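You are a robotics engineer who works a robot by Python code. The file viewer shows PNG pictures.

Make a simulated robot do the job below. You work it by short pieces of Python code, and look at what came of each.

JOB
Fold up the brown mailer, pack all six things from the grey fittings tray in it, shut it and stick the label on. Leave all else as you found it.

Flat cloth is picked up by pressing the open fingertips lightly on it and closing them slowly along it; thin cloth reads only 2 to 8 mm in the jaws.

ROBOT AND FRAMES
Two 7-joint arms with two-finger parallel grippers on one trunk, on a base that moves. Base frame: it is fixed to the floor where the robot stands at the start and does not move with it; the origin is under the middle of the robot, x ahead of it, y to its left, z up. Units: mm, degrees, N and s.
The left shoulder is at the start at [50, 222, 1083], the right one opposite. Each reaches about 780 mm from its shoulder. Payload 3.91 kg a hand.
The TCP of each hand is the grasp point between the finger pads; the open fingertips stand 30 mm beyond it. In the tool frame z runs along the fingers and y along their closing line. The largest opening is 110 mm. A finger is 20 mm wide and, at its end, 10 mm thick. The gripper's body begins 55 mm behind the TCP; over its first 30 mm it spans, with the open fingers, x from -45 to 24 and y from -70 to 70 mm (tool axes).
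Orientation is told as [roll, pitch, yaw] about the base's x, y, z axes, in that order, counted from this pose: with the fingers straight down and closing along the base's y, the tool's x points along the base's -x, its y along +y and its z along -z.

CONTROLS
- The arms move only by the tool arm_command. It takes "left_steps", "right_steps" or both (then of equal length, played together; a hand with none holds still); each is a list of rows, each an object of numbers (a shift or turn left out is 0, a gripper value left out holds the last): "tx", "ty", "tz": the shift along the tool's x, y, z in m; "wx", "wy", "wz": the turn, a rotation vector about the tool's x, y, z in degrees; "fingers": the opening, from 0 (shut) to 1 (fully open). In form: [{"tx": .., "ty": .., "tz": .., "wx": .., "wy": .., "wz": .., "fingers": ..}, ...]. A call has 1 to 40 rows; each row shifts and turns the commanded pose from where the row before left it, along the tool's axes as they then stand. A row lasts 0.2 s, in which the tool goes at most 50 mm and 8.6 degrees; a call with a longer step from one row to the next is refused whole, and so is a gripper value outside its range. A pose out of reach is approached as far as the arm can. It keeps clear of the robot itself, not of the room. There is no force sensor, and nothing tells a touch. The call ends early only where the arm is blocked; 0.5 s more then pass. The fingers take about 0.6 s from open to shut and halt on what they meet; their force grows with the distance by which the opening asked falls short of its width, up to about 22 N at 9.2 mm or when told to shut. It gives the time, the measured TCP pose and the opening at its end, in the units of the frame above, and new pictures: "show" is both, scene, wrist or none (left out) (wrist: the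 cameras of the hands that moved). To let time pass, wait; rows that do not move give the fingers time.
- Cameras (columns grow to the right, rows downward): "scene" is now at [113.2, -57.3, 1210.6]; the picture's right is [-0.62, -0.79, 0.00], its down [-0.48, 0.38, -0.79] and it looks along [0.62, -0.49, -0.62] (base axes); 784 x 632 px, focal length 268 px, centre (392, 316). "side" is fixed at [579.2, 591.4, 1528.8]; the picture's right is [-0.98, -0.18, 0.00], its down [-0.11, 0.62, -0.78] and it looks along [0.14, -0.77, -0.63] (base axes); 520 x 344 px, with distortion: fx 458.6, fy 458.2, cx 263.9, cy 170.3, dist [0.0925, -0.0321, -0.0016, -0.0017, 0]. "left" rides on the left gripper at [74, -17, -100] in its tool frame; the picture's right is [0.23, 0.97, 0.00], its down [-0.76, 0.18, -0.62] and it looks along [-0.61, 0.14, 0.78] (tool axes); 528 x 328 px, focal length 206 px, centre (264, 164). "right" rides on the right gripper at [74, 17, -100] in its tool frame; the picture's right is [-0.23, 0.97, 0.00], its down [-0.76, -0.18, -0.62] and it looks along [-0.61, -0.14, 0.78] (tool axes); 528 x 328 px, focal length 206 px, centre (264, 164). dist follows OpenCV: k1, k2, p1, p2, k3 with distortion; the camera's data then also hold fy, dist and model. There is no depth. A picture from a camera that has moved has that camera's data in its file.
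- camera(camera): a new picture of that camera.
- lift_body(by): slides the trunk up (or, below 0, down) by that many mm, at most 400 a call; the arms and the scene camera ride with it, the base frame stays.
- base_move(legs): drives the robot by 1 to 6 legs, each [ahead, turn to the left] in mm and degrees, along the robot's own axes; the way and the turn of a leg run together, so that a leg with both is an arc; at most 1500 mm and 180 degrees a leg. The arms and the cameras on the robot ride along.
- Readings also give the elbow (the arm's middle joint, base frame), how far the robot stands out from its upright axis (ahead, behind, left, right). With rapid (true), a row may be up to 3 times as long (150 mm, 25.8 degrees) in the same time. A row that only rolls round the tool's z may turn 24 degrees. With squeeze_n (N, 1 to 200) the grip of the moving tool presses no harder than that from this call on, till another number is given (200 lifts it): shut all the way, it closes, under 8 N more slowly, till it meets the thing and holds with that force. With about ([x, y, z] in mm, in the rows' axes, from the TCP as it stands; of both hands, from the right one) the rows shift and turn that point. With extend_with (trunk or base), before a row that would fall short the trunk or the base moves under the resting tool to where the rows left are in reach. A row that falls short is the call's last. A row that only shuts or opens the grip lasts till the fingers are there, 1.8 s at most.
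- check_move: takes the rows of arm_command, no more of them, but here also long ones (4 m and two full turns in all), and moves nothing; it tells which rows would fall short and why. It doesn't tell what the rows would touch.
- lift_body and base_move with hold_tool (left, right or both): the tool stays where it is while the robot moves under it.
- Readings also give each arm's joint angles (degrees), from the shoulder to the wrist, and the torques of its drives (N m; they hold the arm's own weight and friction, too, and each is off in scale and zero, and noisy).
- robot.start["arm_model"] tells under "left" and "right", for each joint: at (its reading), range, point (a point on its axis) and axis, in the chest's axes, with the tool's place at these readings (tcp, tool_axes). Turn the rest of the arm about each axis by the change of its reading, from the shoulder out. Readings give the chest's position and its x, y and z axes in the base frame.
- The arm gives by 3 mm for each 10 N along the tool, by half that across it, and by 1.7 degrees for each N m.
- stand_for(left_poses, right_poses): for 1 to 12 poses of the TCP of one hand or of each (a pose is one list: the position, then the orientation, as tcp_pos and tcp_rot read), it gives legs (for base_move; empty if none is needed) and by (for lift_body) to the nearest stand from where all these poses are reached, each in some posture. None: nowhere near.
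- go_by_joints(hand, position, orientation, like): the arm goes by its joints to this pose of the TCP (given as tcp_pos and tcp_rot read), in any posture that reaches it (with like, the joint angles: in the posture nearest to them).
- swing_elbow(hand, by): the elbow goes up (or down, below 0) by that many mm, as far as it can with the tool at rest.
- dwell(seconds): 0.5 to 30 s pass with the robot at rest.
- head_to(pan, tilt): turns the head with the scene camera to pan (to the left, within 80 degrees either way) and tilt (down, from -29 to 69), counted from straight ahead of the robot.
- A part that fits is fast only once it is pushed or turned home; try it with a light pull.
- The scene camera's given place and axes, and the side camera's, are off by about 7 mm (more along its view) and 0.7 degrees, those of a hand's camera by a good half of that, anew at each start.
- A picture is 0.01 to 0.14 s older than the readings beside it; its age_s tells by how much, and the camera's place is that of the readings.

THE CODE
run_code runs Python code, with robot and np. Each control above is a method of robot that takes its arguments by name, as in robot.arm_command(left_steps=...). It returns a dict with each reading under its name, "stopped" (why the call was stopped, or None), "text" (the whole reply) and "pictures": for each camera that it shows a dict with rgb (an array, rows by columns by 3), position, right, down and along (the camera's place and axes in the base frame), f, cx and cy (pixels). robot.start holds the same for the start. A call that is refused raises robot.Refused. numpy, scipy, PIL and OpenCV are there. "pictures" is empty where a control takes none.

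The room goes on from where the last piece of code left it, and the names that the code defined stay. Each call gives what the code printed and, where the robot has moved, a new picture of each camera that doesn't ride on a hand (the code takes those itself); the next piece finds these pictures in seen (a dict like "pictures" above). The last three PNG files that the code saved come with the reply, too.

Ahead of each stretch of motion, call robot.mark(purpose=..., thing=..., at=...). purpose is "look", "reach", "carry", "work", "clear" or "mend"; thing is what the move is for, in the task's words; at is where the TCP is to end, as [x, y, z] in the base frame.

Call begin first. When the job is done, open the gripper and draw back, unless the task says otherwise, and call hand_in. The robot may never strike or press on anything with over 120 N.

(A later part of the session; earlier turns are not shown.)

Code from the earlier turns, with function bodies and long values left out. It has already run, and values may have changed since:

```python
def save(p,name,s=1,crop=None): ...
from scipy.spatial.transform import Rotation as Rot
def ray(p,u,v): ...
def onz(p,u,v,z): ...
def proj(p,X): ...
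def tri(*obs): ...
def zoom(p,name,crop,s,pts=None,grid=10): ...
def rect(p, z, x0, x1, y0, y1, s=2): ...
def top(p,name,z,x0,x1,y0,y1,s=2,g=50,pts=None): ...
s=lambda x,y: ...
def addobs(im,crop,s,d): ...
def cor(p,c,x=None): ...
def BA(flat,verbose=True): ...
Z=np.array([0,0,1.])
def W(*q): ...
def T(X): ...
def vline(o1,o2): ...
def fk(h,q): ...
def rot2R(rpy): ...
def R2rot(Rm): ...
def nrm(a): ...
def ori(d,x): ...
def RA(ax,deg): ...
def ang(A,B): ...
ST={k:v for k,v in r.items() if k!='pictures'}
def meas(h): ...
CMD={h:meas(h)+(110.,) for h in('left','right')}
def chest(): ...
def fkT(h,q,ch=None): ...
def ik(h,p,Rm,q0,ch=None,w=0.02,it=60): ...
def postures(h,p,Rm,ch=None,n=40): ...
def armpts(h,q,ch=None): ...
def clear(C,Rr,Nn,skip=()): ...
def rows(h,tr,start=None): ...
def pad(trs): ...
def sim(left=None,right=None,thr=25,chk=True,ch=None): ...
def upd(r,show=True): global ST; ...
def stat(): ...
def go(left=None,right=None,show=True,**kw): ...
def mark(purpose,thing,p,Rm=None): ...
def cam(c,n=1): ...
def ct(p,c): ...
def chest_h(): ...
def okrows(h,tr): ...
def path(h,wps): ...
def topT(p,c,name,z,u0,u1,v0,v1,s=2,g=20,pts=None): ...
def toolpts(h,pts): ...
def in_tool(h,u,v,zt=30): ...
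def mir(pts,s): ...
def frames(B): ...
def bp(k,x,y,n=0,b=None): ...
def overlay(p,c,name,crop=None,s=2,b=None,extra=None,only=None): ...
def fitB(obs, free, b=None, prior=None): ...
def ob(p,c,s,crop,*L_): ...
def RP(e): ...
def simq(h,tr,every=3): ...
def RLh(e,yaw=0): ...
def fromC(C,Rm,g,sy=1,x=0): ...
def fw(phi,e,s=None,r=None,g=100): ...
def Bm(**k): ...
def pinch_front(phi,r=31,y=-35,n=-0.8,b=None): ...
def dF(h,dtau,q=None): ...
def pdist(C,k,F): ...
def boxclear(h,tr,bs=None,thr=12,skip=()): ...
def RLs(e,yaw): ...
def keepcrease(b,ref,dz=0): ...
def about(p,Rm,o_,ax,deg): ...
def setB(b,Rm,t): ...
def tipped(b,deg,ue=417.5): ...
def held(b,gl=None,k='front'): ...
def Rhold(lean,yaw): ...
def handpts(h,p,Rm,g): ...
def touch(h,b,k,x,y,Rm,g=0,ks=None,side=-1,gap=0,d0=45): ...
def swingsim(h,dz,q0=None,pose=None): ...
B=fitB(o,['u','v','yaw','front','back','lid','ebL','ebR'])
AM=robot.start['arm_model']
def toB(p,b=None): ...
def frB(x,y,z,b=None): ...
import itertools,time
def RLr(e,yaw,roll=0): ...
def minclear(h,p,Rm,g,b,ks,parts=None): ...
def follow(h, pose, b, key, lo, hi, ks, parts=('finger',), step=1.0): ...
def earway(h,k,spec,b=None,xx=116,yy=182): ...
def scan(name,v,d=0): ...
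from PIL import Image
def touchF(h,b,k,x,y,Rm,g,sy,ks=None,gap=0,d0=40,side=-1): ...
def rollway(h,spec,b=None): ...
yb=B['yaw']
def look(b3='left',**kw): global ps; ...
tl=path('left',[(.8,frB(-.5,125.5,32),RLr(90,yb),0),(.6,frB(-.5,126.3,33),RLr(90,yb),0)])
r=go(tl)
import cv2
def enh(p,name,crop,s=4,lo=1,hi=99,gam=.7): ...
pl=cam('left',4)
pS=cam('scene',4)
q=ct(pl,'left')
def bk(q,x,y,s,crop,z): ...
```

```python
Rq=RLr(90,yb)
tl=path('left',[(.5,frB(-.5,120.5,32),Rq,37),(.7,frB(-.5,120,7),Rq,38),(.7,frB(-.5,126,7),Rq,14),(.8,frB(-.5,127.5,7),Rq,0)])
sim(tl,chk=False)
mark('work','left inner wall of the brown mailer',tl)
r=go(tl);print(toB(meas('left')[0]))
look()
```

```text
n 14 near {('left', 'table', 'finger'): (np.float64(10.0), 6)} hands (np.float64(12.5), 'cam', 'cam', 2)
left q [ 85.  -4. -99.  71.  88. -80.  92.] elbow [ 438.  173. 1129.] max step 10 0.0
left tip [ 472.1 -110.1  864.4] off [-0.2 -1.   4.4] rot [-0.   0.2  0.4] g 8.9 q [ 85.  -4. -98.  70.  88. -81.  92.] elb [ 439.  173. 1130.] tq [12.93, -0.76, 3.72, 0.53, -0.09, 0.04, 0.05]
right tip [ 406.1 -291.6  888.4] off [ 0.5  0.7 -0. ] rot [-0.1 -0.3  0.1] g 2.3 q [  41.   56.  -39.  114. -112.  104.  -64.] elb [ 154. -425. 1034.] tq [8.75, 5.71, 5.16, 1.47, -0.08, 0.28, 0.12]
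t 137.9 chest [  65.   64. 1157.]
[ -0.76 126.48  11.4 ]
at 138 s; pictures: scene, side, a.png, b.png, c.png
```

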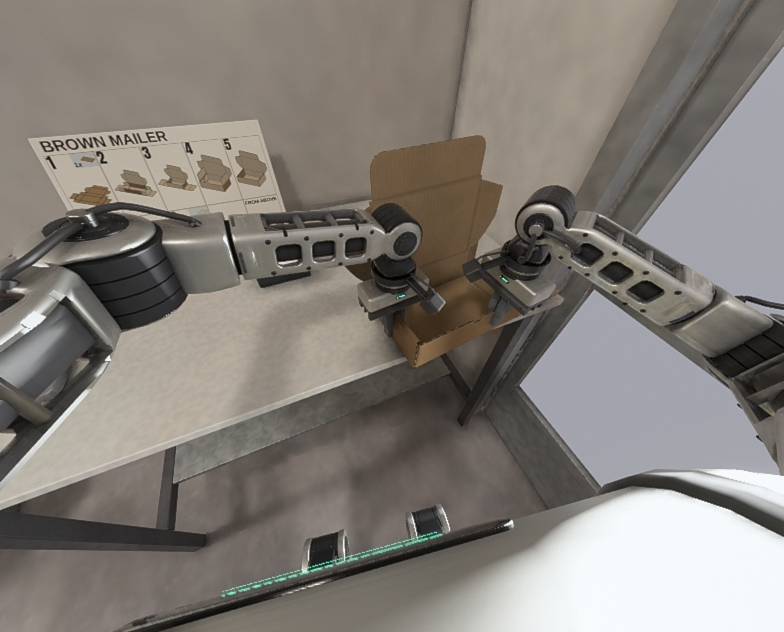

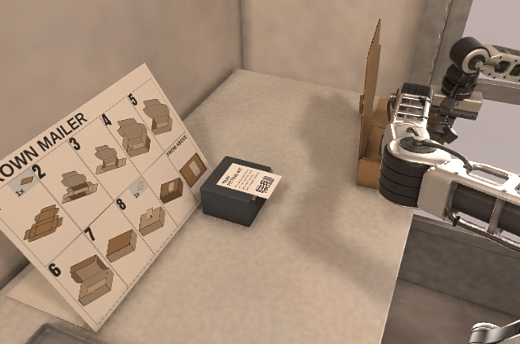

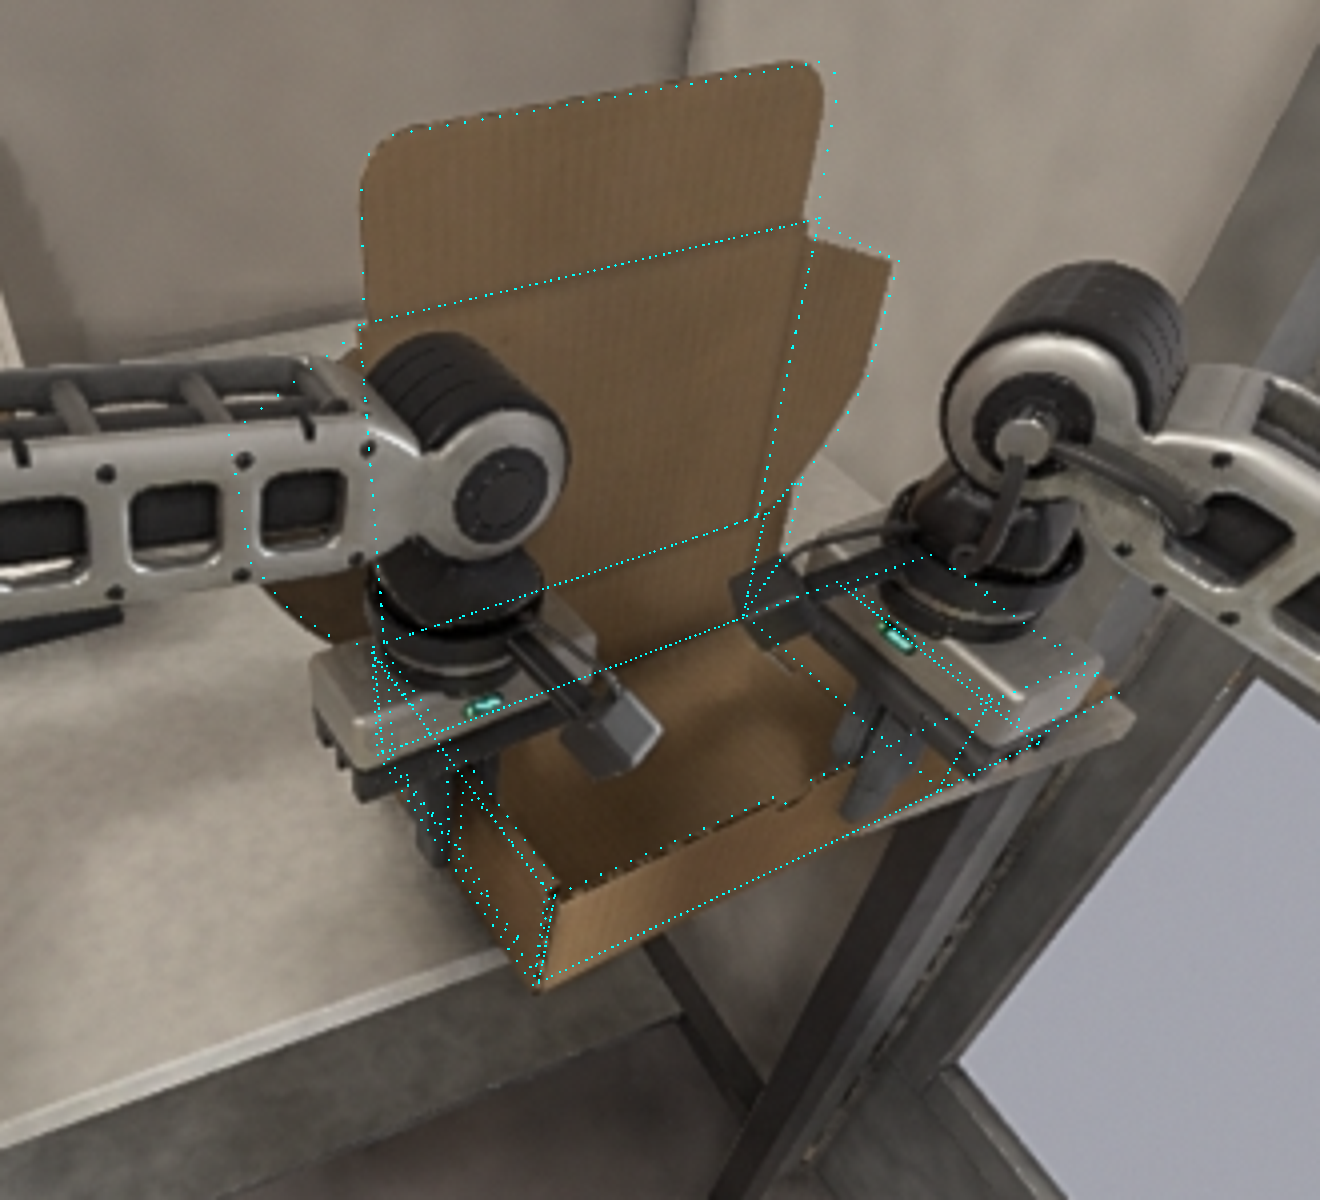

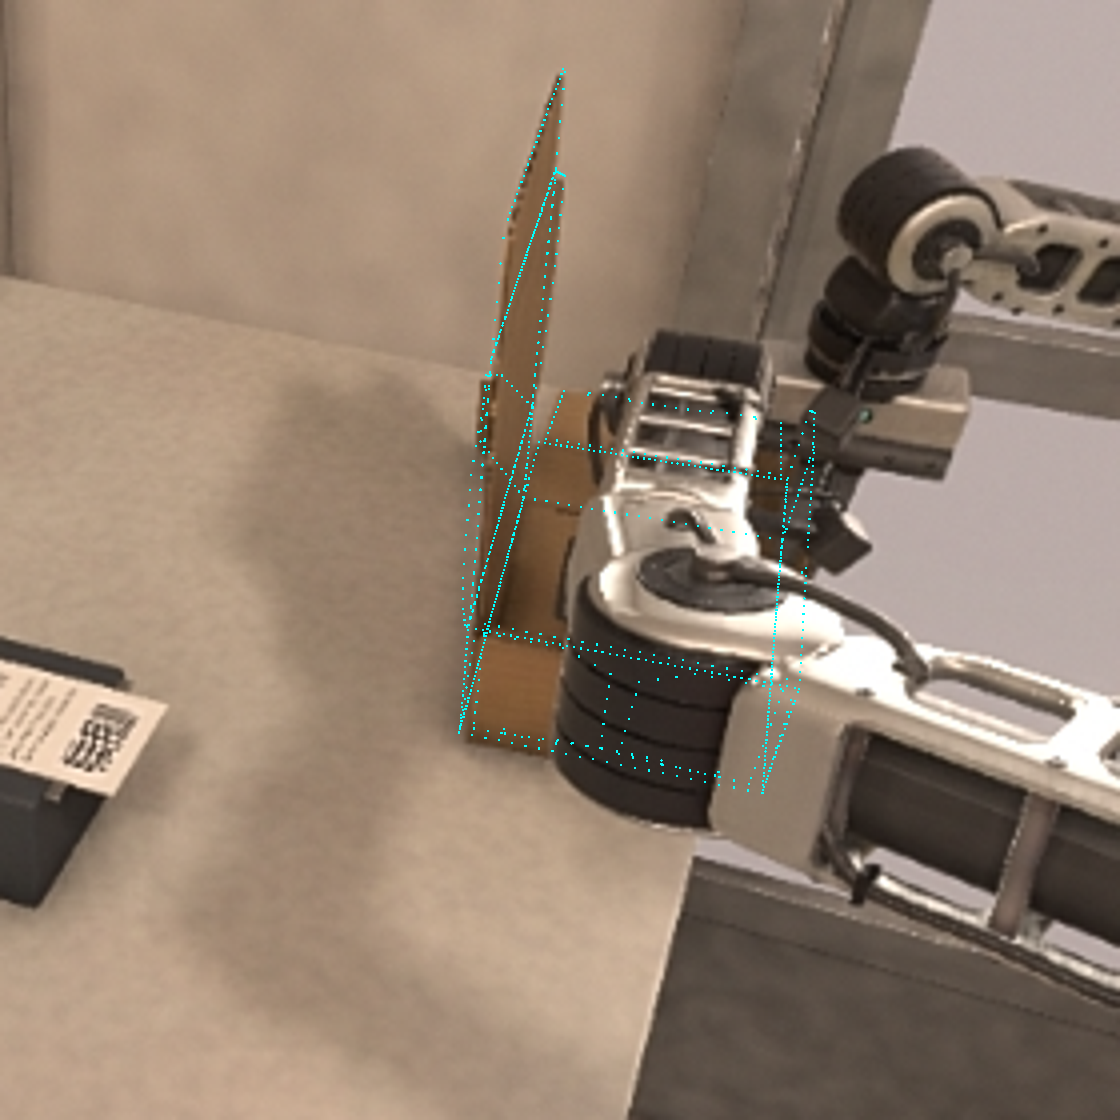

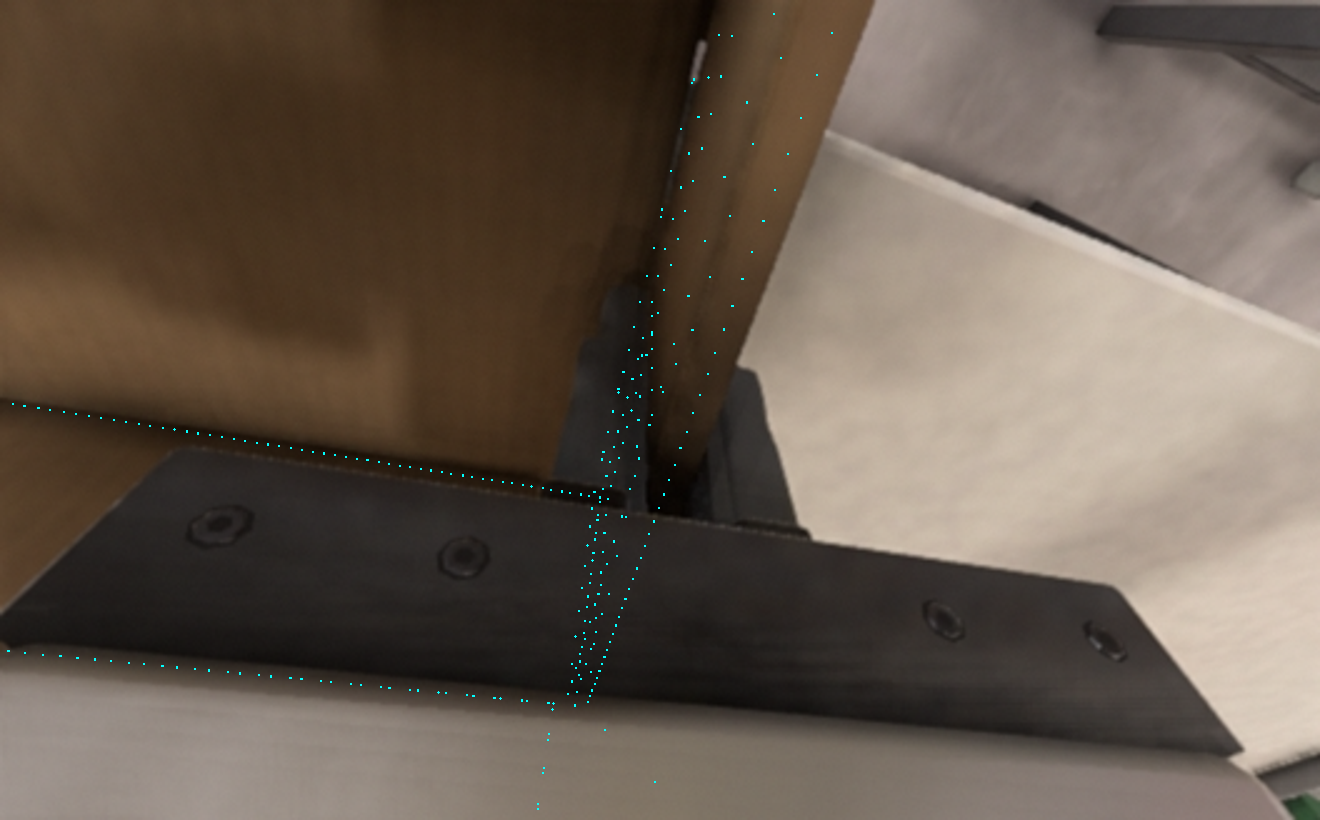

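```python
pl0=cam('left',3)
tl=path('left',[(.6,frB(-.5,127,0),Rq,0),(.4,frB(-.5,127,0),Rq,0)])
mark('work','left inner wall of the brown mailer',tl)
r=go(tl);print(toB(meas('left')[0]))
pl1=cam('left',3)
zc=toB(meas('left')[0])[2]
tl=path('left',[(.4,frB(-.5,126.5,max(zc-1,5)),Rq,0),(.6,frB(-.5,126,max(zc,6)),Rq,26),(.2,None,None,26)])
r=go(tl);print(toB(meas('left')[0]))
pl2=cam('left',3)
def enhs(pp,name,crop,s=4,lo=1,hi=85,gam=.7):
    out=[]
    for p in pp:
        enh(p,'tmp_.png',crop,s,lo,hi,gam);out.append(np.array(Image.open('tmp_.png')))
    import os;os.remove('tmp_.png');Image.fromarray(np.concatenate(out,1)).save(name)
enhs([pl0,pl1,pl2],'a.png',(220,0,350,210),4)
pS=cam('scene',3);enh(pS,'b.png',(365,290,465,375),12,1,97)
```

```text
left tip [ 472.1 -110.2  863.9] off [-0.2 -0.6 10.9] rot [-0.2  0.2  0.6] g 8.9 q [ 85.  -4. -98.  70.  88. -81.  92.] elb [ 437.  172. 1129.] tq [7.46, -0.39, 0.28, 0.52, -0.18, 0.35, -0.07]
right tip [ 405.9 -291.8  888.5] off [0.4 0.5 0.1] rot [-0.1 -0.4  0.1] g 2.3 q [  41.   56.  -39.  114. -112.  104.  -64.] elb [ 154. -425. 1034.] tq [8.64, 5.86, 4.77, 1.82, -0.07, 0.5, 0.12]
t 139.1 chest [  65.   65. 1159.]
[ -0.76 126.38  10.9 ]
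left tip [ 471.7 -111.4  864.6] off [-0.7 -0.8  0.7] rot [-0.3 -0.1  0.2] g 26.1 q [ 85.  -5. -99.  70.  88. -80.  92.] elb [ 439.  173. 1134.] tq [14.89, -0.42, 5.09, 0.33, 0.04, -0.03, 0.04]
right tip [ 405.9 -293.2  888.7] off [ 0.4 -1.   0.3] rot [ 0.  -0.3  0. ] g 2.3 q [  41.   56.  -39.  113. -112.  104.  -64.] elb [ 152. -422. 1034.] tq [8.21, 4.17, 4.22, 1.98, -0.04, 0.01, 0.1]
t 140.8 chest [  66.   65. 1161.]
[ -1.25 125.23  11.6 ]
at 141 s; pictures: scene, side, a.png, b.png
```

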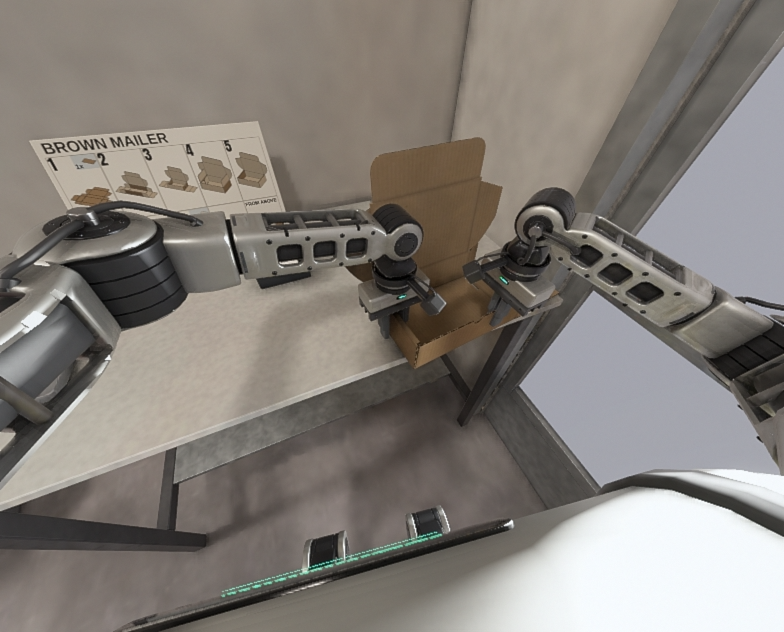

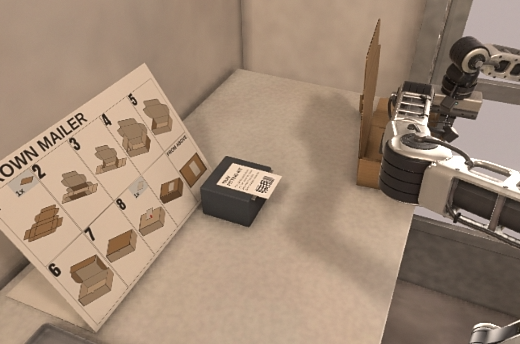

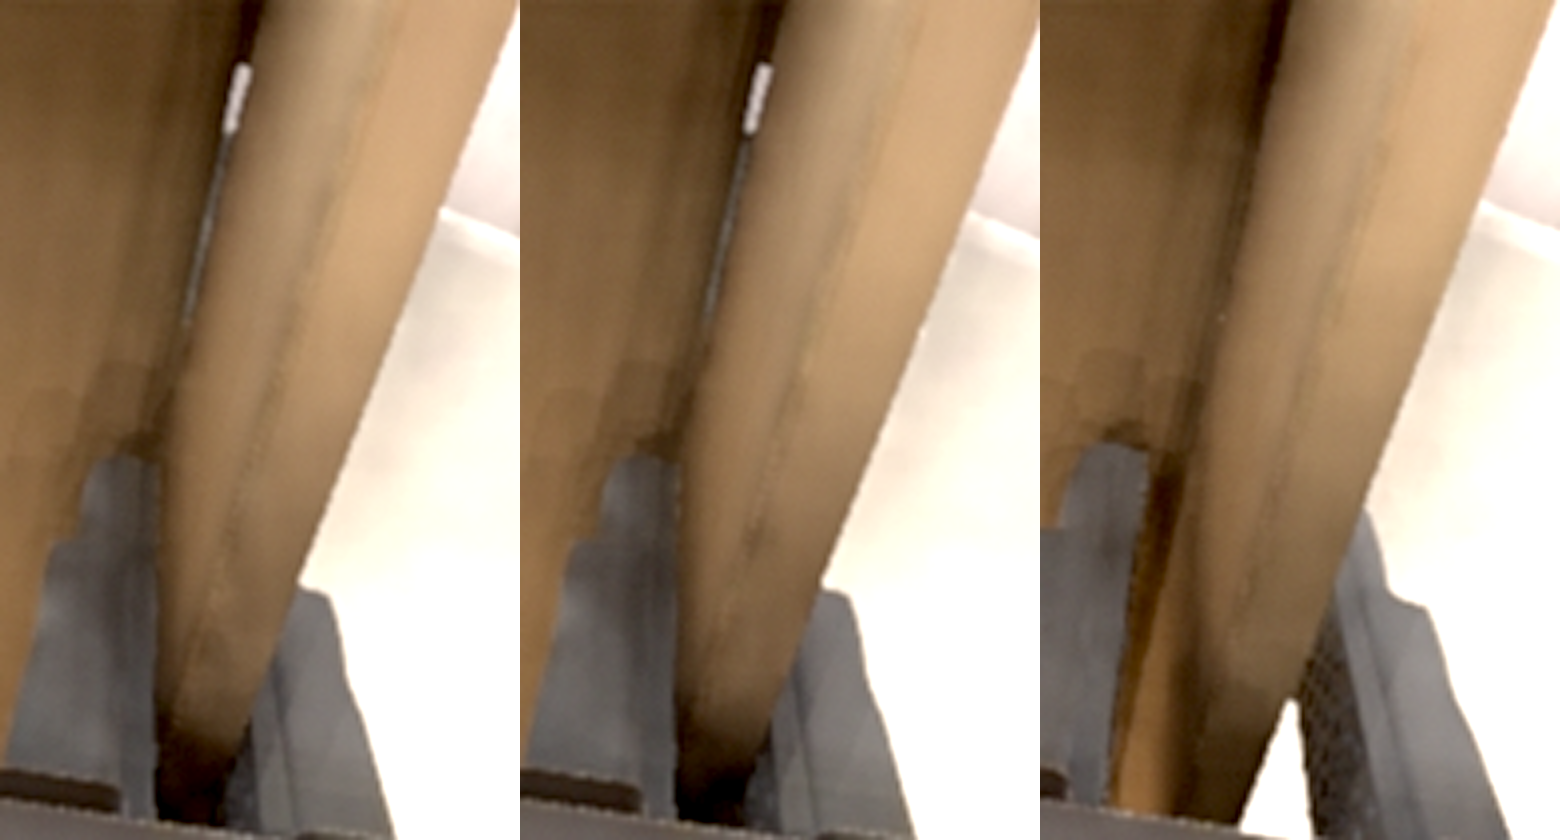

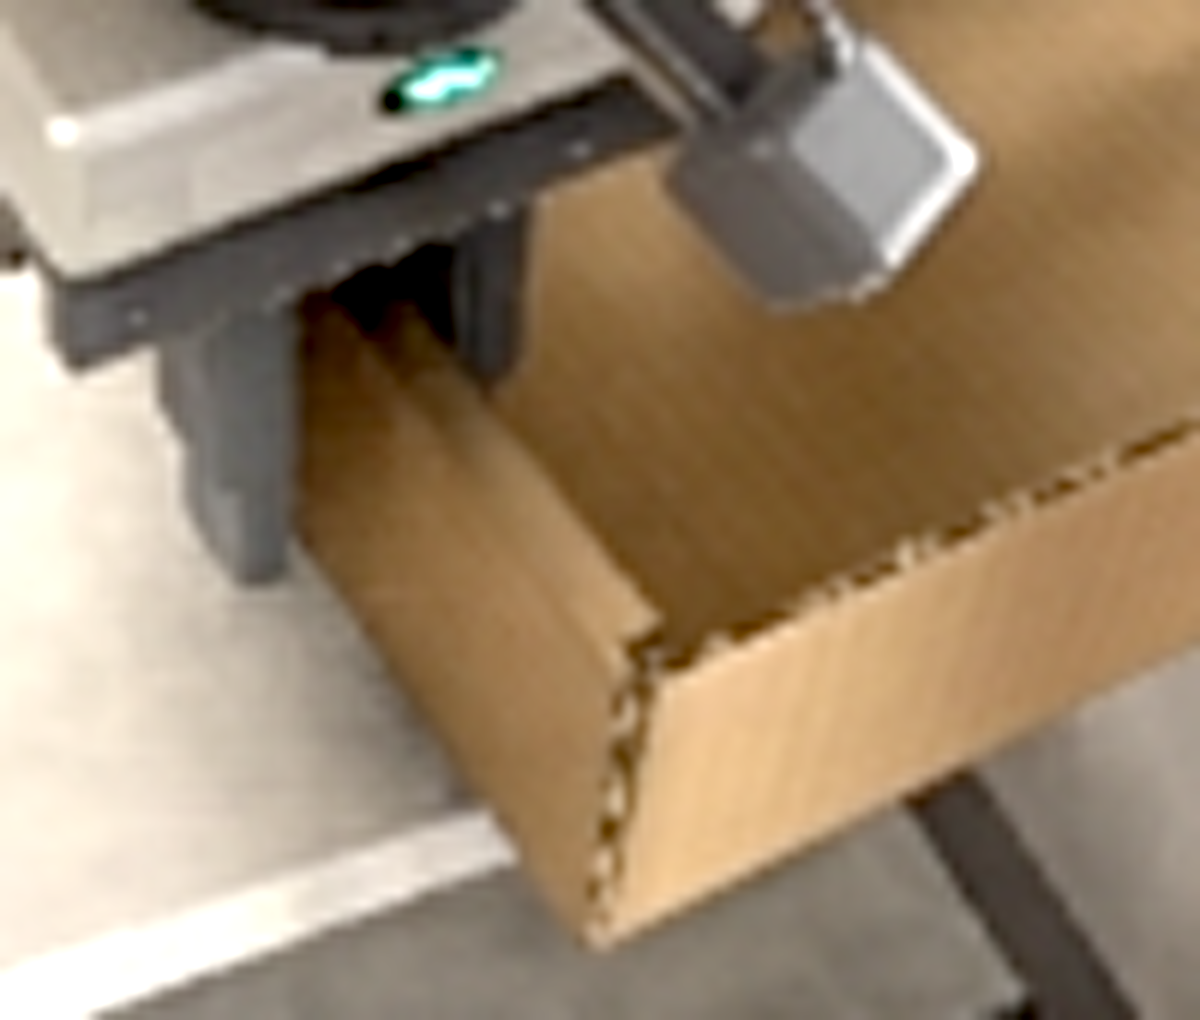

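```python
q0_=ct(pl0,'left');q2_=ct(pl2,'left')
print('slot inner edge',[bk(q0_,x,y,4,(220,0),853) for x,y in[(234,66),(223,130),(184,322)]])
print('wall foot squeezed',[bk(q0_,x,y,4,(220,0),853) for x,y in[(262,0),(250,66),(237,130),(193,322)]])
print('wall foot free',[bk(q2_,x,y,4,(220,0),853) for x,y in[(250,0),(232,80),(215,150),(184,318)]])
print('top outer squeezed',[bk(q0_,x,y,4,(220,0),930) for x,y in[(517,0),(440,210),(300,583)]])
print('top outer free',[bk(q2_,x,y,4,(220,0),930) for x,y in[(515,0),(443,198),(325,512),(248,700)]])
enh(pl2,'a.png',(230,0,330,120),10,1,70,.6)
enh(pl0,'b.png',(230,0,330,120),10,1,70,.6)
```

```text
slot inner edge [array([-64.4, 120.8,   0. ]), array([-57.1, 121.4,   0. ]), array([-30.8, 122.4,   0. ])]
wall foot squeezed [array([-71.9, 122.4,   0. ]), array([-64.9, 122.9,   0. ]), array([-57.6, 123.2,   0. ]), array([-31.2, 123.8,   0. ])]
wall foot free [array([-70.7, 120.2,   0. ]), array([-62. , 120.3,   0. ]), array([-53.6, 120.2,   0. ]), array([-30.4, 121.4,   0. ])]
top outer squeezed [array([-73.5, 129.7,  77. ]), array([-62.9, 130. ,  77. ]), array([-34.2, 130.6,  77. ])]
top outer free [array([-73. , 129.3,  77. ]), array([-63. , 129.6,  77. ]), array([-40., 130.,  77.]), array([-19.2, 129.8,  77. ])]
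at 141 s; pictures: a.png, b.png
```

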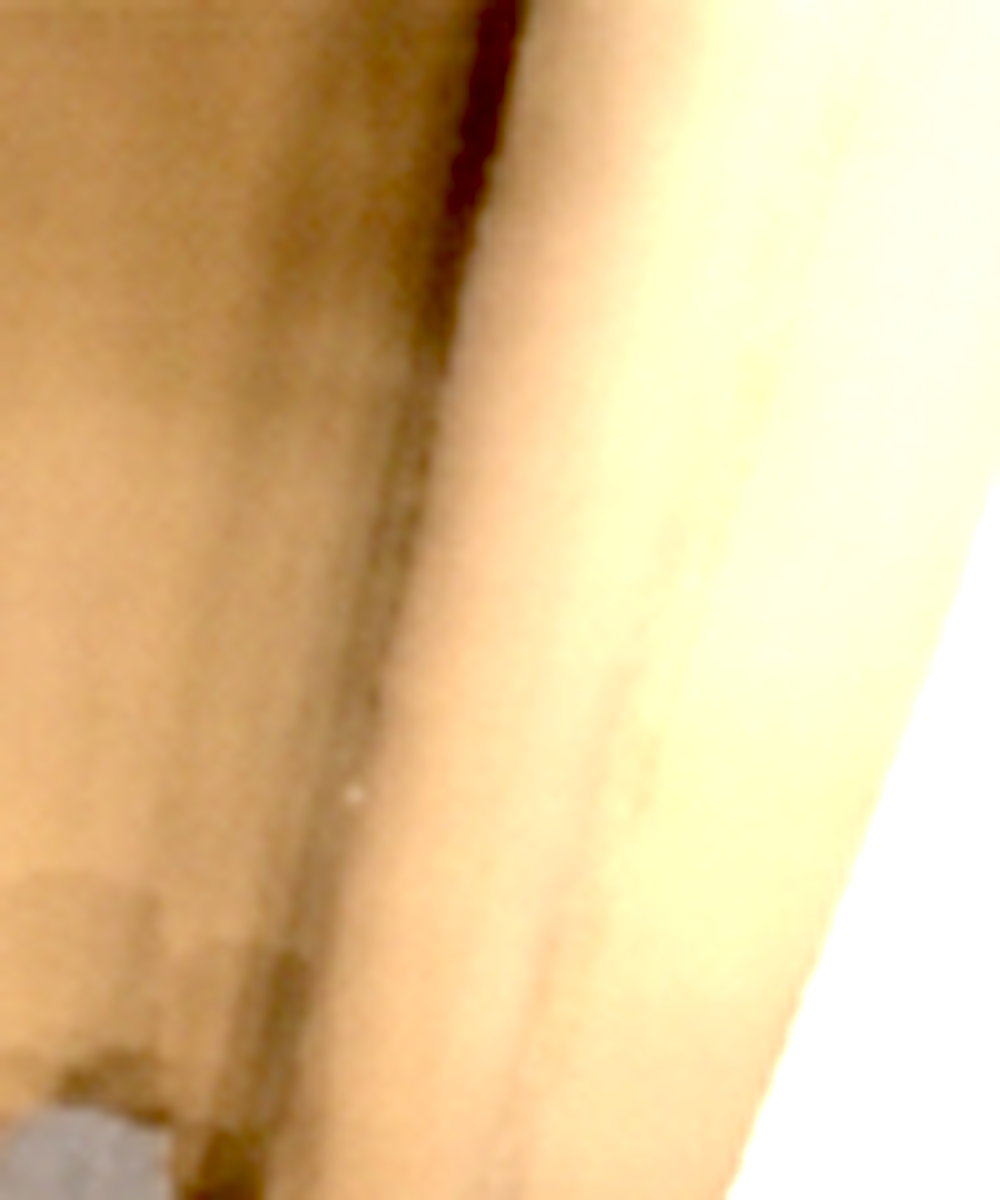

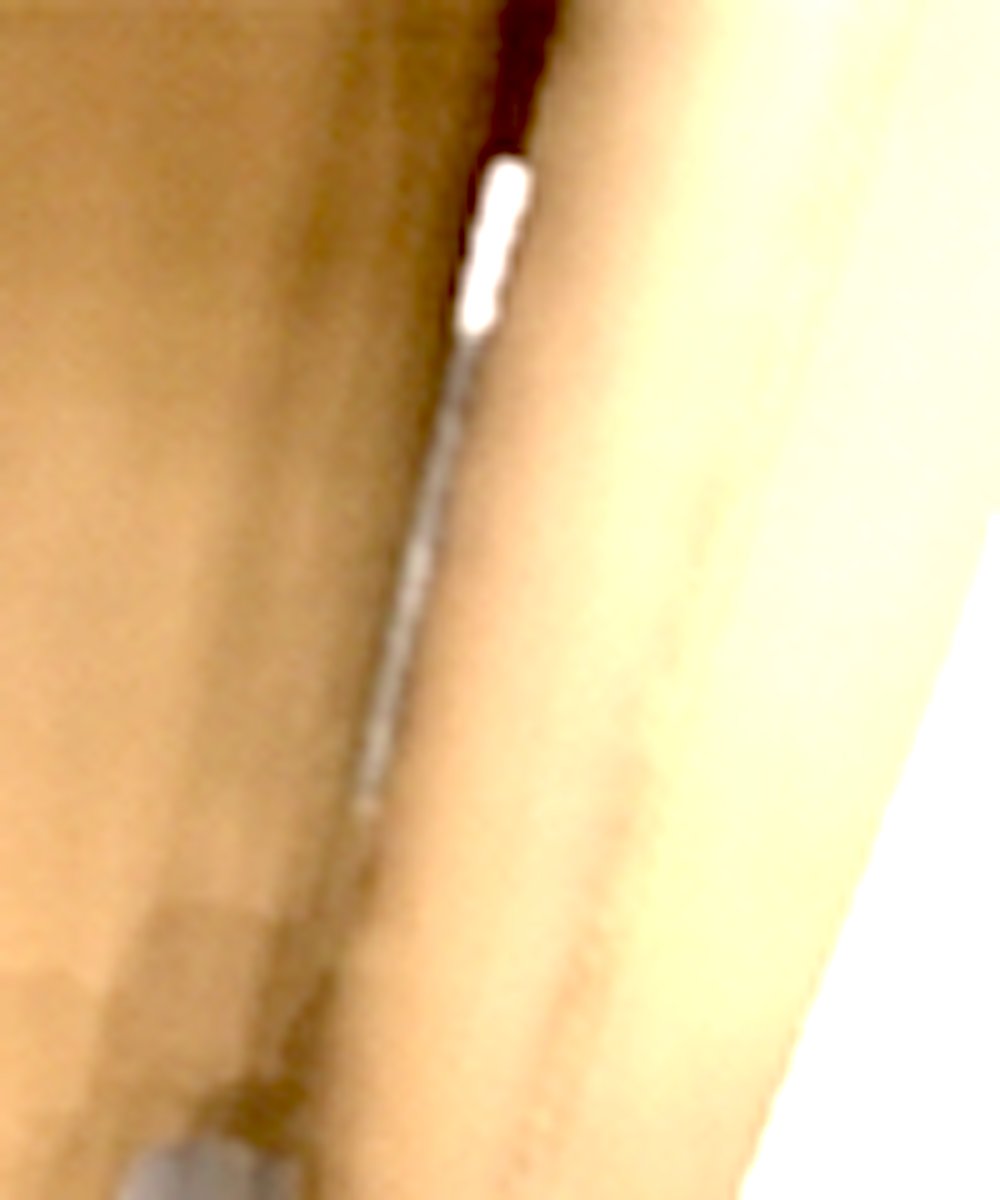

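```python
B.update(u=483.2,v=-235.6,yaw=5.6,back=86.8,front=88,outL=90,topL=90,inL=90,efL=90,ebL=90)
def RRr(e,yaw,roll=0): return RA(Z,-yaw)@ori([0,np.cos(np.radians(e)),-np.sin(np.radians(e))],[-1,0,0])@RA(Z,-roll)
def rightseq(b):
    f=lambda x,y,z:frB(x,-y,z,b)
    return [('behind ear',f(135,172,37),RRr(33,-8)),('e5',f(88,183,34),RRr(33,0)),('e45',f(49,173,33),RRr(35,10)),('e90',f(26,134,36),RRr(40,22)),('e132',f(37,93,38),RRr(44,34)),('round',f(-62,221,42),RRr(41,14)),('f0',f(-110,196,36),RRr(40,5)),('f90',f(-34,133,40),RRr(43,0)),('f140',f(-45,87,38),RRr(46,-8)),('out',f(-94,266,27),RRr(32,19)),('low',f(-66,249,-36),RRr(29,24)),('up35',f(-38,244,61),RRr(36,14)),('up76',f(-8,151,121),RRr(60,5)),('over',f(0,112,72),RRr(78,0)),('down',f(0,125,8),RRr(90,5))]
for vc in (20,110,200):
    b=Bm(u=484,v=vc,yaw=-5.5);q=np.array(ST['right_joint angles']);p0,R0=CMD['right'][:2];print('vc',vc)
    for nm,p,Rm in [('up',p0+[0,0,70],R0)]+rightseq(b):
        for s_ in np.linspace(0,1,8)[1:]:
            Ri=R0@Rot.from_rotvec(Rot.from_matrix(R0.T@Rm).as_rotvec()*s_).as_matrix();q,e=ik('right',p0+(p-p0)*s_,Ri,q)
        p0,R0=p,Rm;a=handpts('right',p,Rm,0);c_=armpts('right',q);cl=clear(np.r_[a[0],c_[0]],np.r_[a[1],c_[1]],a[2]+c_[2]);k=min((k for k in cl if k[0]!='table'),key=cl.get)
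        print('  ',nm,q.round(0),round(e,1),'elb',fkT('right',q)[2][3].round(0),k,round(cl[k]))
```

```text
vc 20
   up [  52.   56.  -39.  114. -103.  112.  -62.] 0.0 elb [ 169. -427. 1065.] ('wall', 'elbow') 74
   behind ear [  68.   12.  -34.   19.  -90.  100. -172.] 89.6 elb [ 333. -268. 1065.] ('pillar', 'wrist') 152
   e5 [  49.   22.  -24.   54.  -90.   99. -172.] 22.1 elb [ 268. -309.  992.] ('pillar', 'wrist') 121
   e45 [  33.   29.  -19.   81.  -91.   90. -161.] 0.0 elb [ 203. -328.  951.] ('pillar', 'wrist') 140
   e90 [  25.   30.  -20.  102. -103.   81. -139.] 0.0 elb [ 168. -327.  932.] ('wall', 'elbow') 174
   e132 [  26.   25.  -26.  109. -120.   78. -118.] 0.0 elb [ 180. -304.  922.] ('label', 'finger') 195
   round [  10.   46.   -6.  110.  -86.   87. -151.] 0.0 elb [  85. -381.  958.] ('wall', 'elbow') 120
   f0 [   5.   46.   -7.  116.  -84.   88. -155.] 0.0 elb [  66. -379.  956.] ('wall', 'elbow') 122
   f90 [  28.   33.  -24.  102.  -93.   93. -152.] 0.0 elb [ 175. -341.  946.] ('wall', 'elbow') 160
   f140 [  33.   27.  -32.  102.  -96.   96. -151.] 0.0 elb [ 205. -319.  944.] ('wall', 'elbow') 182
   out [  -8.   48.    8.  107.  -75.   82. -164.] 0.0 elb [  19. -380.  963.] ('wall', 'wrist') 97
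   low [  -6.   39.    2.   98.  -81.   77. -170.] 0.0 elb [  32. -347.  930.] ('wall', 'wrist') 112
   up35 [  15.   47.   -7.  101.  -79.   88. -156.] 0.0 elb [ 101. -388.  968.] ('pillar', 'wrist') 95
   up76 [  50.   34.  -33.  105.  -95.  103. -132.] 0.0 elb [ 239. -358. 1010.] ('wall', 'elbow') 143
   over [  57.   25.  -50.  101. -110.  108. -129.] 0.0 elb [ 283. -317. 1019.] ('wall', 'elbow') 184
   down [  54.   23.  -59.   98. -121.  107. -125.] 0.0 elb [ 281. -307. 1005.] ('label', 'body') 180
vc 110
   up [  52.   56.  -39.  114. -103.  112.  -62.] 0.0 elb [ 169. -427. 1065.] ('wall', 'elbow') 74
   behind ear [  64.    7.  -35.   29.  -90.   95. -172.] 54.4 elb [ 335. -238. 1043.] ('label', 'finger') 124
   e5 [  46.   18.  -30.   64.  -90.   90. -168.] 0.0 elb [ 268. -285.  973.] ('label', 'finger') 163
   e45 [  33.   24.  -28.   89.  -95.   81. -151.] 0.0 elb [ 212. -306.  940.] ('label', 'finger') 187
   e90 [  28.   24.  -33.  106. -112.   74. -127.] 0.0 elb [ 192. -300.  925.] ('label', 'finger') 189
   e132 [  30.   17.  -38.  109. -131.   75. -107.] 0.0 elb [ 210. -266.  918.] ('label', 'finger') 167
   round [  15.   43.  -21.  119.  -94.   77. -138.] 0.0 elb [ 107. -370.  950.] ('wall', 'elbow') 131
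   f0 [  12.   43.  -23.  124.  -93.   79. -142.] 0.0 elb [  95. -368.  946.] ('wall', 'elbow') 133
   f90 [  32.   26.  -36.  106.  -99.   85. -141.] 0.0 elb [ 203. -313.  939.] ('wall', 'elbow') 188
   f140 [  37.   19.  -43.  102. -102.   89. -141.] 0.0 elb [ 236. -282.  943.] ('label', 'body') 211
   out [  -7.   50.   -6.  120.  -82.   67. -153.] 0.0 elb [  24. -384.  967.] ('wall', 'elbow') 117
   low [  -6.   41.  -13.  110.  -87.   61. -160.] 0.0 elb [  31. -350.  932.] ('wall', 'elbow') 151
   up35 [  18.   44.  -18.  113.  -86.   77. -144.] 0.0 elb [ 114. -378.  959.] ('wall', 'elbow') 123
   up76 [  54.   25.  -43.  107. -100.   99. -120.] 0.0 elb [ 276. -318. 1010.] ('wall', 'elbow') 183
   over [  61.   13.  -58.   97. -111.  105. -120.] 0.0 elb [ 318. -263. 1028.] ('label', 'body') 193
   down [  59.   11.  -68.   92. -121.  105. -115.] 0.0 elb [ 317. -249. 1016.] ('label', 'body') 166
vc 200
   up [  52.   56.  -39.  114. -103.  112.  -62.] 0.0 elb [ 169. -427. 1065.] ('wall', 'elbow') 74
   behind ear [  62.   -0.  -39.   33.  -90.   88. -172.] 30.1 elb [ 339. -200. 1034.] ('label', 'finger') 76
   e5 [  46.   12.  -38.   68.  -92.   81. -161.] 0.0 elb [ 279. -254.  967.] ('label', 'body') 119
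   e45 [  36.   18.  -39.   91. -101.   72. -142.] 0.0 elb [ 234. -275.  938.] ('label', 'body') 154
   e90 [  33.   16.  -45.  104. -122.   69. -116.] 0.0 elb [ 225. -261.  925.] ('label', 'body') 173
   e132 [  34.    7.  -50.  103. -141.   73.  -97.] 0.0 elb [ 242. -216.  922.] ('label', 'body') 166
   round [  23.   35.  -37.  123. -107.   72. -123.] 0.0 elb [ 150. -344.  937.] ('wall', 'elbow') 157
   f0 [  21.   35.  -41.  126. -106.   73. -127.] 0.0 elb [ 143. -338.  931.] ('wall', 'elbow') 163
   f90 [  37.   17.  -48.  104. -106.   79. -131.] 0.0 elb [ 238. -271.  939.] ('label', 'body') 207
   f140 [  42.    9.  -53.   97. -107.   82. -133.] 0.0 elb [ 269. -233.  949.] ('label', 'body') 195
   out [   3.   48.  -27.  128.  -97.   56. -136.] 0.0 elb [  59. -379.  956.] ('wall', 'elbow') 122
   low [   1.   39.  -31.  116. -101.   48. -145.] 0.0 elb [  57. -344.  925.] ('wall', 'elbow') 157
   up35 [  24.   38.  -33.  119.  -97.   70. -130.] 0.0 elb [ 149. -356.  948.] ('wall', 'elbow') 145
   up76 [  58.   13.  -51.  103. -106.   95. -111.] 0.0 elb [ 312. -263. 1016.] ('label', 'finger') 220
   over [  65.   -0.  -65.   87. -113.  101. -113.] 0.0 elb [ 343. -196. 1043.] ('label', 'body') 185
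   down [  63.   -4.  -74.   81. -120.  102. -109.] 0.0 elb [ 341. -177. 1033.] ('label', 'body') 168
at 141 s; pictures: none, as the robot has not moved
```

```python
def chAt(u,v,hd,z=1160): return np.array([u,v,z],float),RA(Z,hd)
def runseq(h,seq,q,p0,R0,ch,verbose=True,n=8,g=0):
    lo,hi=np.array(AM[h]['range']).T;worst=[1e9,0,1e9,None];out=[]
    for nm,p,Rm in seq:
        for s_ in np.linspace(0,1,n)[1:]:
            Ri=R0@Rot.from_rotvec(Rot.from_matrix(R0.T@Rm).as_rotvec()*s_).as_matrix();q,e=ik(h,p0+(p-p0)*s_,Ri,q,ch)
        p0,R0=p,Rm;a=handpts(h,p,Rm,g);c_=armpts(h,q,ch);cl=clear(np.r_[a[0],c_[0]],np.r_[a[1],c_[1]],a[2]+c_[2]);k=min((k for k in cl if not(k[0]=='table' and k[1] in('finger','body'))),key=cl.get)
        m=np.minimum(q-lo,hi-q);worst[0]=min(worst[0],m.min());worst[1]=max(worst[1],e);out.append(q)
        if cl[k]<worst[2]:worst[2:]=[round(cl[k]),k]
        if verbose:print('  ',nm,q.round(0),round(e,1),'elb',fkT(h,q,ch)[2][3].round(0),k,round(cl[k]))
    return [round(worst[0]),round(worst[1])]+worst[2:],out
for (cu,cv,hd),vc in itertools.product([(66,65,10),(66,65,22),(116,65,10),(140,70,15)],(120,180,240)):
    ch=chAt(cu,cv,hd);b=Bm(u=484,v=vc,yaw=-5.5);q=np.array([52,56,-39,114,-103,112,-62.]);p0,R0=fkT('right',q,ch)[:2]
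    w_,qs=runseq('right',rightseq(b),q,p0,R0,ch,False)
    ql=np.array(ST['left_joint angles']);pl_,Rl=fkT('left',ql,ch)[:2]
    w2,q2=runseq('left',[('hold',frB(0,126,11,b),RLr(90,-5.5))],ql,pl_,Rl,ch,False)
    print((cu,cv,hd),vc,w_,qs[0].round(0),'| left',w2,q2[0].round(0))
```

```text
(66, 65, 10) 120 [0, 24, 45, ('table', 'flange')] [  38.   38.  -21.   68.  -80.   91. -171.] | left [37, 0, 128, ('table', 'flange')] [  88.   29. -101.   94.   87.  -78.   50.]
(66, 65, 10) 180 [0, 92, 45, ('table', 'flange')] [  39.   33.  -24.   71.  -83.   86. -166.] | left [38, 0, 128, ('table', 'flange')] [  88.   38. -102.   95.   87.  -77.   42.]
(66, 65, 10) 240 [2, 0, 45, ('table', 'flange')] [  41.   27.  -28.   72.  -87.   82. -161.] | left [38, 0, 128, ('table', 'flange')] [  88.   45. -102.   93.   88.  -77.   33.]
(66, 65, 22) 120 [0, 1, 45, ('table', 'flange')] [  16.   54.   -6.   80.  -70.   85. -170.] | left [35, 0, 128, ('table', 'flange')] [  86.   12. -100.   80.   88.  -79.   41.]
(66, 65, 22) 180 [0, 172, 45, ('table', 'flange')] [  21.   49.  -12.   84.  -75.   81. -164.] | left [36, 0, 128, ('table', 'flange')] [  87.   19. -100.   80.   89.  -79.   34.]
(66, 65, 22) 240 [0, 64, 45, ('table', 'flange')] [  26.   43.  -17.   85.  -81.   77. -158.] | left [36, 0, 128, ('table', 'flange')] [  87.   25. -100.   78.   89.  -79.   26.]
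(116, 65, 10) 120 [0, 60, 45, ('table', 'flange')] [  27.   44.  -18.   84.  -77.   87. -166.] | left [37, 0, 128, ('table', 'flange')] [  89.   34. -103.  107.   85.  -77.   58.]
(116, 65, 10) 180 [0, 86, 45, ('table', 'flange')] [  29.   38.  -22.   87.  -82.   82. -160.] | left [36, 0, 128, ('table', 'flange')] [  89.   44. -104.  108.   85.  -77.   49.]
(116, 65, 10) 240 [0, 48, 28, ('table', 'elbow')] [  33.   32.  -28.   88.  -87.   78. -154.] | left [38, 0, 128, ('table', 'flange')] [  90.   52. -104.  106.   86.  -76.   39.]
(140, 70, 15) 120 [0, 45, 45, ('table', 'flange')] [  11.   53.   -8.   95.  -71.   81. -166.] | left [36, 0, 128, ('table', 'flange')] [  89.   29. -103.  108.   84.  -77.   59.]
(140, 70, 15) 180 [0, 192, 45, ('table', 'flange')] [  16.   48.  -15.   98.  -77.   77. -158.] | left [35, 0, 128, ('table', 'flange')] [  89.   39. -104.  109.   85.  -77.   50.]
(140, 70, 15) 240 [0, 111, 11, ('table', 'elbow')] [  22.   41.  -22.   99.  -84.   74. -151.] | left [37, 0, 128, ('table', 'flange')] [  90.   47. -104.  107.   85.  -76.   40.]
at 141 s; pictures: none, as the robot has not moved
```

```python
print(AM['right']['range'])
ch=chAt(116,65,10);b=Bm(u=484,v=180,yaw=-5.5)
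for nm,p,Rm in rightseq(b):
    if nm in('behind ear','e132','low','down'):
        print(nm)
        for s_ in postures('right',p,Rm,ch,n=30)[:12]:print('   ',s_)
```

```text
[[-66.0, 170.0], [-23.0, 147.0], [-147.0, 147.0], [2.0, 144.0], [-164.0, 164.0], [-115.0, 115.0], [-172.0, 172.0]]
behind ear
    (42, array([ 35.,  46., -36.,  87., 108., -73.,  18.]), array([ 375., -325.,  995.]))
    (18, array([ 25.,  25.,  -5.,  87.,  84., -97.,  21.]), array([ 358., -243.,  924.]))
    (13, array([  29.,   37.,  -20.,   87.,  -83.,   84., -159.]), array([ 364., -293.,  956.]))
    (12, array([  30.,   39.,  -23.,   87.,  -81.,   82., -160.]), array([ 366., -300.,  964.]))
    (11, array([  25.,   19.,    2.,   87., -103.,  103., -161.]), array([ 357., -216.,  914.]))
    (11, array([  25.,   17.,    3.,   87.,   75., -104.,   19.]), array([ 357., -209.,  912.]))
    (10, array([  35.,   46.,  -35.,   87.,  -73.,   74., -162.]), array([ 374., -323.,  992.]))
    (10, array([  25.,   17.,    4.,   87., -105.,  105., -161.]), array([ 357., -207.,  912.]))
    (7, array([  94.,   53., -126.,   87.,  -12.,   46.,  165.]), array([ 433., -336., 1163.]))
    (6, array([103., -13., 141.,  87.,  96.,  96., 112.]), array([ 479.,  -42., 1210.]))
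    (5, array([  26.,   11.,    9.,   87., -111.,  110., -163.]), array([ 358., -181.,  907.]))
    (5, array([  26.,   12.,    9.,   87., -111.,  110., -163.]), array([ 358., -183.,  907.]))
e132
    (10, array([  24.,   41.,  -46.,  134., -146.,   68.,  -70.]), array([ 341., -308.,  951.]))
    (10, array([  16.,   34.,  -37.,  134., -147.,   73.,  -79.]), array([ 314., -284.,  920.]))
    (10, array([ 15.,  33., -36., 134.,  33., -74., 100.]), array([ 309., -279.,  915.]))
    (10, array([   8.,   23.,  -27.,  134., -149.,   80.,  -90.]), array([ 278., -242.,  888.]))
    (10, array([  1.,   6., -17., 134.,  25., -89.,  73.]), array([ 232., -167.,  864.]))
    (10, array([ -1.,  -1., -14., 134.,  22., -92.,  67.]), array([ 217., -135.,  862.]))
    (10, array([  36.,   48.,  -61.,  134., -146.,   61.,  -60.]), array([ 372., -327.,  994.]))
    (10, array([  29.,   44.,  -52.,  134., -146.,   65.,  -66.]), array([ 355., -318.,  970.]))
    (10, array([ 29.,  44., -52., 134.,  34., -65., 114.]), array([ 354., -317.,  968.]))
    (0, array([  -3.,  -13.,   -8.,  134., -164.,   96., -126.]), array([194., -75., 870.]))
    (0, array([ -4., -23.,  -4., 134.,  11., -99.,  44.]), array([183., -30., 886.]))
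    (0, array([ 114.,   30., -147.,  134.,    2.,  -37., -158.]), array([ 471., -240., 1253.]))
low
    (13, array([  8.,  87., -76., 131.,  73.,  16.,  55.]), array([ 265., -435., 1127.]))
    (13, array([ -17.,   87.,  -50.,  131., -110.,  -14., -123.]), array([ 258., -436., 1124.]))
    (13, array([ -1.,  87., -66., 131.,  72.,  15.,  55.]), array([ 262., -436., 1126.]))
    (13, array([-41.,   2.,  25., 131.,  77., -77.,  12.]), array([  31., -196.,  922.]))
    (13, array([ -5.,  87., -62., 131.,  72.,  15.,  55.]), array([ 261., -436., 1126.]))
    (12, array([-54.,  75.,  -7., 131.,   7.,   6., 115.]), array([ 203., -437., 1098.]))
    (7, array([ -45.,   14.,   19.,  131.,  -99.,   64., -165.]), array([  29., -256.,  945.]))
    (6, array([ -55.,   53.,    5.,  131.,  -81.,   24., -166.]), array([ 111., -403., 1042.]))
    (0, array([ -34.,  -10.,   32.,  131., -109.,   91., -172.]), array([  48., -131.,  906.]))
    (0, array([  77.,   85., -147.,  131.,   78.,   20.,   51.]), array([ 286., -431., 1136.]))
    (0, array([ -23.,  -23.,   44.,  131.,   63., -107.,    1.]), array([ 90., -60., 898.]))
    (0, array([ -56.,   61.,    2.,  131.,  -71.,   15., -172.]), array([ 144., -421., 1064.]))
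down
    (28, array([  92.,   28., -108.,  116.,  -96.,   74.,  -77.]), array([ 493., -220., 1164.]))
    (28, array([  95.,   27., -111.,  116.,  -94.,   71.,  -76.]), array([ 493., -216., 1177.]))
    (16, array([ 63.,  29., -77., 116.,  69., -99.,  97.]), array([ 465., -231., 1043.]))
    (13, array([  60.,   29.,  -73.,  116., -114.,  102.,  -84.]), array([ 458., -228., 1028.]))
    (3, array([  49.,   25.,  -61.,  116., -122.,  112.,  -89.]), array([ 435., -214.,  984.]))
    (0, array([  46.,   23.,  -58.,  116., -124.,  115.,  -91.]), array([ 426., -207.,  971.]))
    (0, array([ 126.,    2., -147.,  116.,  118.,  -31.,   93.]), array([ 449.,  -99., 1323.]))
    (0, array([  45.,   23.,  -58.,  116.,   55., -115.,   88.]), array([ 425., -207.,  970.]))
at 141 s; pictures: none, as the robot has not moved
```

```python
def rightseq(b,ro=0,rl=0):
    f=lambda x,y,z:frB(x,-y,z,b)
    return [('behind ear',f(135,172,37),RRr(33,-8,ro)),('e5',f(88,183,34),RRr(33,0,ro)),('e45',f(49,173,33),RRr(35,10,ro*.5)),('e90',f(26,134,36),RRr(40,20)),('e132',f(37,93,38),RRr(46,28)),('round',f(-62,221,42),RRr(43,14)),('f0',f(-110,196,36),RRr(42,5)),('f90',f(-34,133,40),RRr(43,0)),('f140',f(-45,87,38),RRr(46,-8)),('out',f(-94,266,27),RRr(34,19,rl)),('low',f(-66,249,-36),RRr(31,25,rl)),('up35',f(-38,244,61),RRr(38,14)),('up76',f(-8,151,121),RRr(60,5)),('over',f(0,112,72),RRr(78,0)),('down',f(0,125,8),RRr(90,5))]
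t0=time.time()
for (cu,cv,hd),vc,ro in itertools.product([(66,65,2),(66,65,10),(110,58,-5),(125,55,-11)],(140,200,260),(0,20)):
    ch=chAt(cu,cv,hd);b=Bm(u=484,v=vc,yaw=-5.5);q=np.array([52,56,-39,114,-103,112,-62.]);p0,R0=fkT('right',q,ch)[:2]
    w_,qs=runseq('right',rightseq(b,ro),q,p0,R0,ch,False,n=6);qs=np.array(qs)
    print((cu,cv,hd),vc,ro,w_,qs[0].round(0),'min',qs.min(0).round(0)[[1,4,5,6]],'max',qs.max(0).round(0)[[3,5]])
print(time.time()-t0)
```

```text
(66, 65, 2) 140 0 [0, 2, 48, ('table', 'flange')] [  47.   23.  -23.   59.  -90.   95. -172.] min [  22. -131.   51. -172.] max [136. 107.]
(66, 65, 2) 140 20 [0, 77, 48, ('table', 'flange')] [  43.   21.  -16.   60.  -96.   97. -172.] min [  21. -131.   52. -172.] max [136. 107.]
(66, 65, 2) 200 0 [4, 0, 48, ('table', 'flange')] [  48.   20.  -31.   61.  -88.   87. -168.] min [  12. -137.   37. -168.] max [137. 105.]
(66, 65, 2) 200 20 [0, 60, 48, ('table', 'flange')] [  48.   23.  -36.   62.  -83.   84. -172.] min [  12. -137.   39. -172.] max [137. 106.]
(66, 65, 2) 260 0 [5, 0, 37, ('label', 'body')] [  49.   14.  -34.   60.  -91.   83. -165.] min [   1. -144.   38. -165.] max [139. 105.]
(66, 65, 2) 260 20 [0, 47, 33, ('label', 'body')] [  51.   18.  -43.   61.  -83.   78. -172.] min [   1. -143.   36. -172.] max [139. 104.]
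(66, 65, 10) 140 0 [0, 47, 48, ('table', 'flange')] [  38.   36.  -22.   70.  -82.   90. -169.] min [  36. -128.   30. -169.] max [141.  90.]
(66, 65, 10) 140 20 [0, 65, 48, ('table', 'flange')] [  33.   26.   -3.   70.  -97.  101. -172.] min [  26. -133.   57. -172.] max [141. 108.]
(66, 65, 10) 200 0 [1, 0, 48, ('table', 'flange')] [  40.   31.  -25.   72.  -86.   85. -164.] min [  22. -137.   25. -164.] max [143. 106.]
(66, 65, 10) 200 20 [0, 45, 48, ('table', 'flange')] [  39.   32.  -26.   73.  -84.   84. -172.] min [  21. -140.   41. -172.] max [143. 108.]
(66, 65, 10) 260 0 [0, 0, 37, ('label', 'body')] [  42.   24.  -28.   72.  -89.   81. -160.] min [  11. -145.   31. -160.] max [144. 106.]
(66, 65, 10) 260 20 [0, 26, 33, ('label', 'body')] [  42.   24.  -28.   72.  -90.   81. -172.] min [  11. -146.   33. -172.] max [144. 107.]
(110, 58, -5) 140 0 [3, 0, 48, ('table', 'flange')] [  46.   21.  -32.   66.  -87.   91. -169.] min [  15. -133.   40. -169.] max [140. 106.]
(110, 58, -5) 140 20 [0, 63, 48, ('table', 'flange')] [  42.   17.  -22.   67.  -95.   96. -172.] min [  15. -135.   50. -172.] max [140. 108.]
(110, 58, -5) 200 0 [3, 0, 48, ('table', 'flange')] [  46.   15.  -35.   67.  -90.   86. -164.] min [   4. -141.   39. -164.] max [141. 106.]
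(110, 58, -5) 200 20 [0, 48, 48, ('table', 'flange')] [  48.   19.  -42.   68.  -83.   81. -172.] min [   4. -140.   37. -172.] max [141. 106.]
(110, 58, -5) 260 0 [2, 0, 37, ('label', 'body')] [  47.    9.  -39.   66.  -93.   82. -161.] min [  -7. -147.   40. -161.] max [142. 105.]
(110, 58, -5) 260 20 [0, 30, 33, ('label', 'body')] [  49.   10.  -42.   66.  -90.   79. -172.] min [  -6. -146.   37. -172.] max [142. 104.]
(125, 55, -11) 140 0 [2, 0, 48, ('table', 'flange')] [  49.   14.  -36.   63.  -88.   91. -170.] min [   9. -133.   45. -170.] max [138. 106.]
(125, 55, -11) 140 20 [0, 68, 48, ('table', 'flange')] [  49.   18.  -41.   64.  -83.   88. -172.] min [   8. -135.   52. -172.] max [138. 108.]
(125, 55, -11) 200 0 [5, 0, 48, ('table', 'flange')] [  48.    9.  -39.   64.  -90.   87. -166.] min [  -2. -141.   43. -166.] max [139. 106.]
(125, 55, -11) 200 20 [0, 52, 48, ('table', 'flange')] [  51.   13.  -47.   65.  -83.   81. -172.] min [  -2. -140.   40. -172.] max [139. 105.]
(125, 55, -11) 260 0 [3, 0, 37, ('label', 'body')] [  49.    2.  -42.   62.  -93.   82. -162.] min [ -13. -147.   43. -162.] max [141. 104.]
(125, 55, -11) 260 20 [0, 34, 33, ('label', 'body')] [  50.    4.  -46.   63.  -90.   79. -172.] min [ -12. -145.   38. -172.] max [141. 101.]
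9.822654485702515
at 141 s; pictures: none, as the robot has not moved
```

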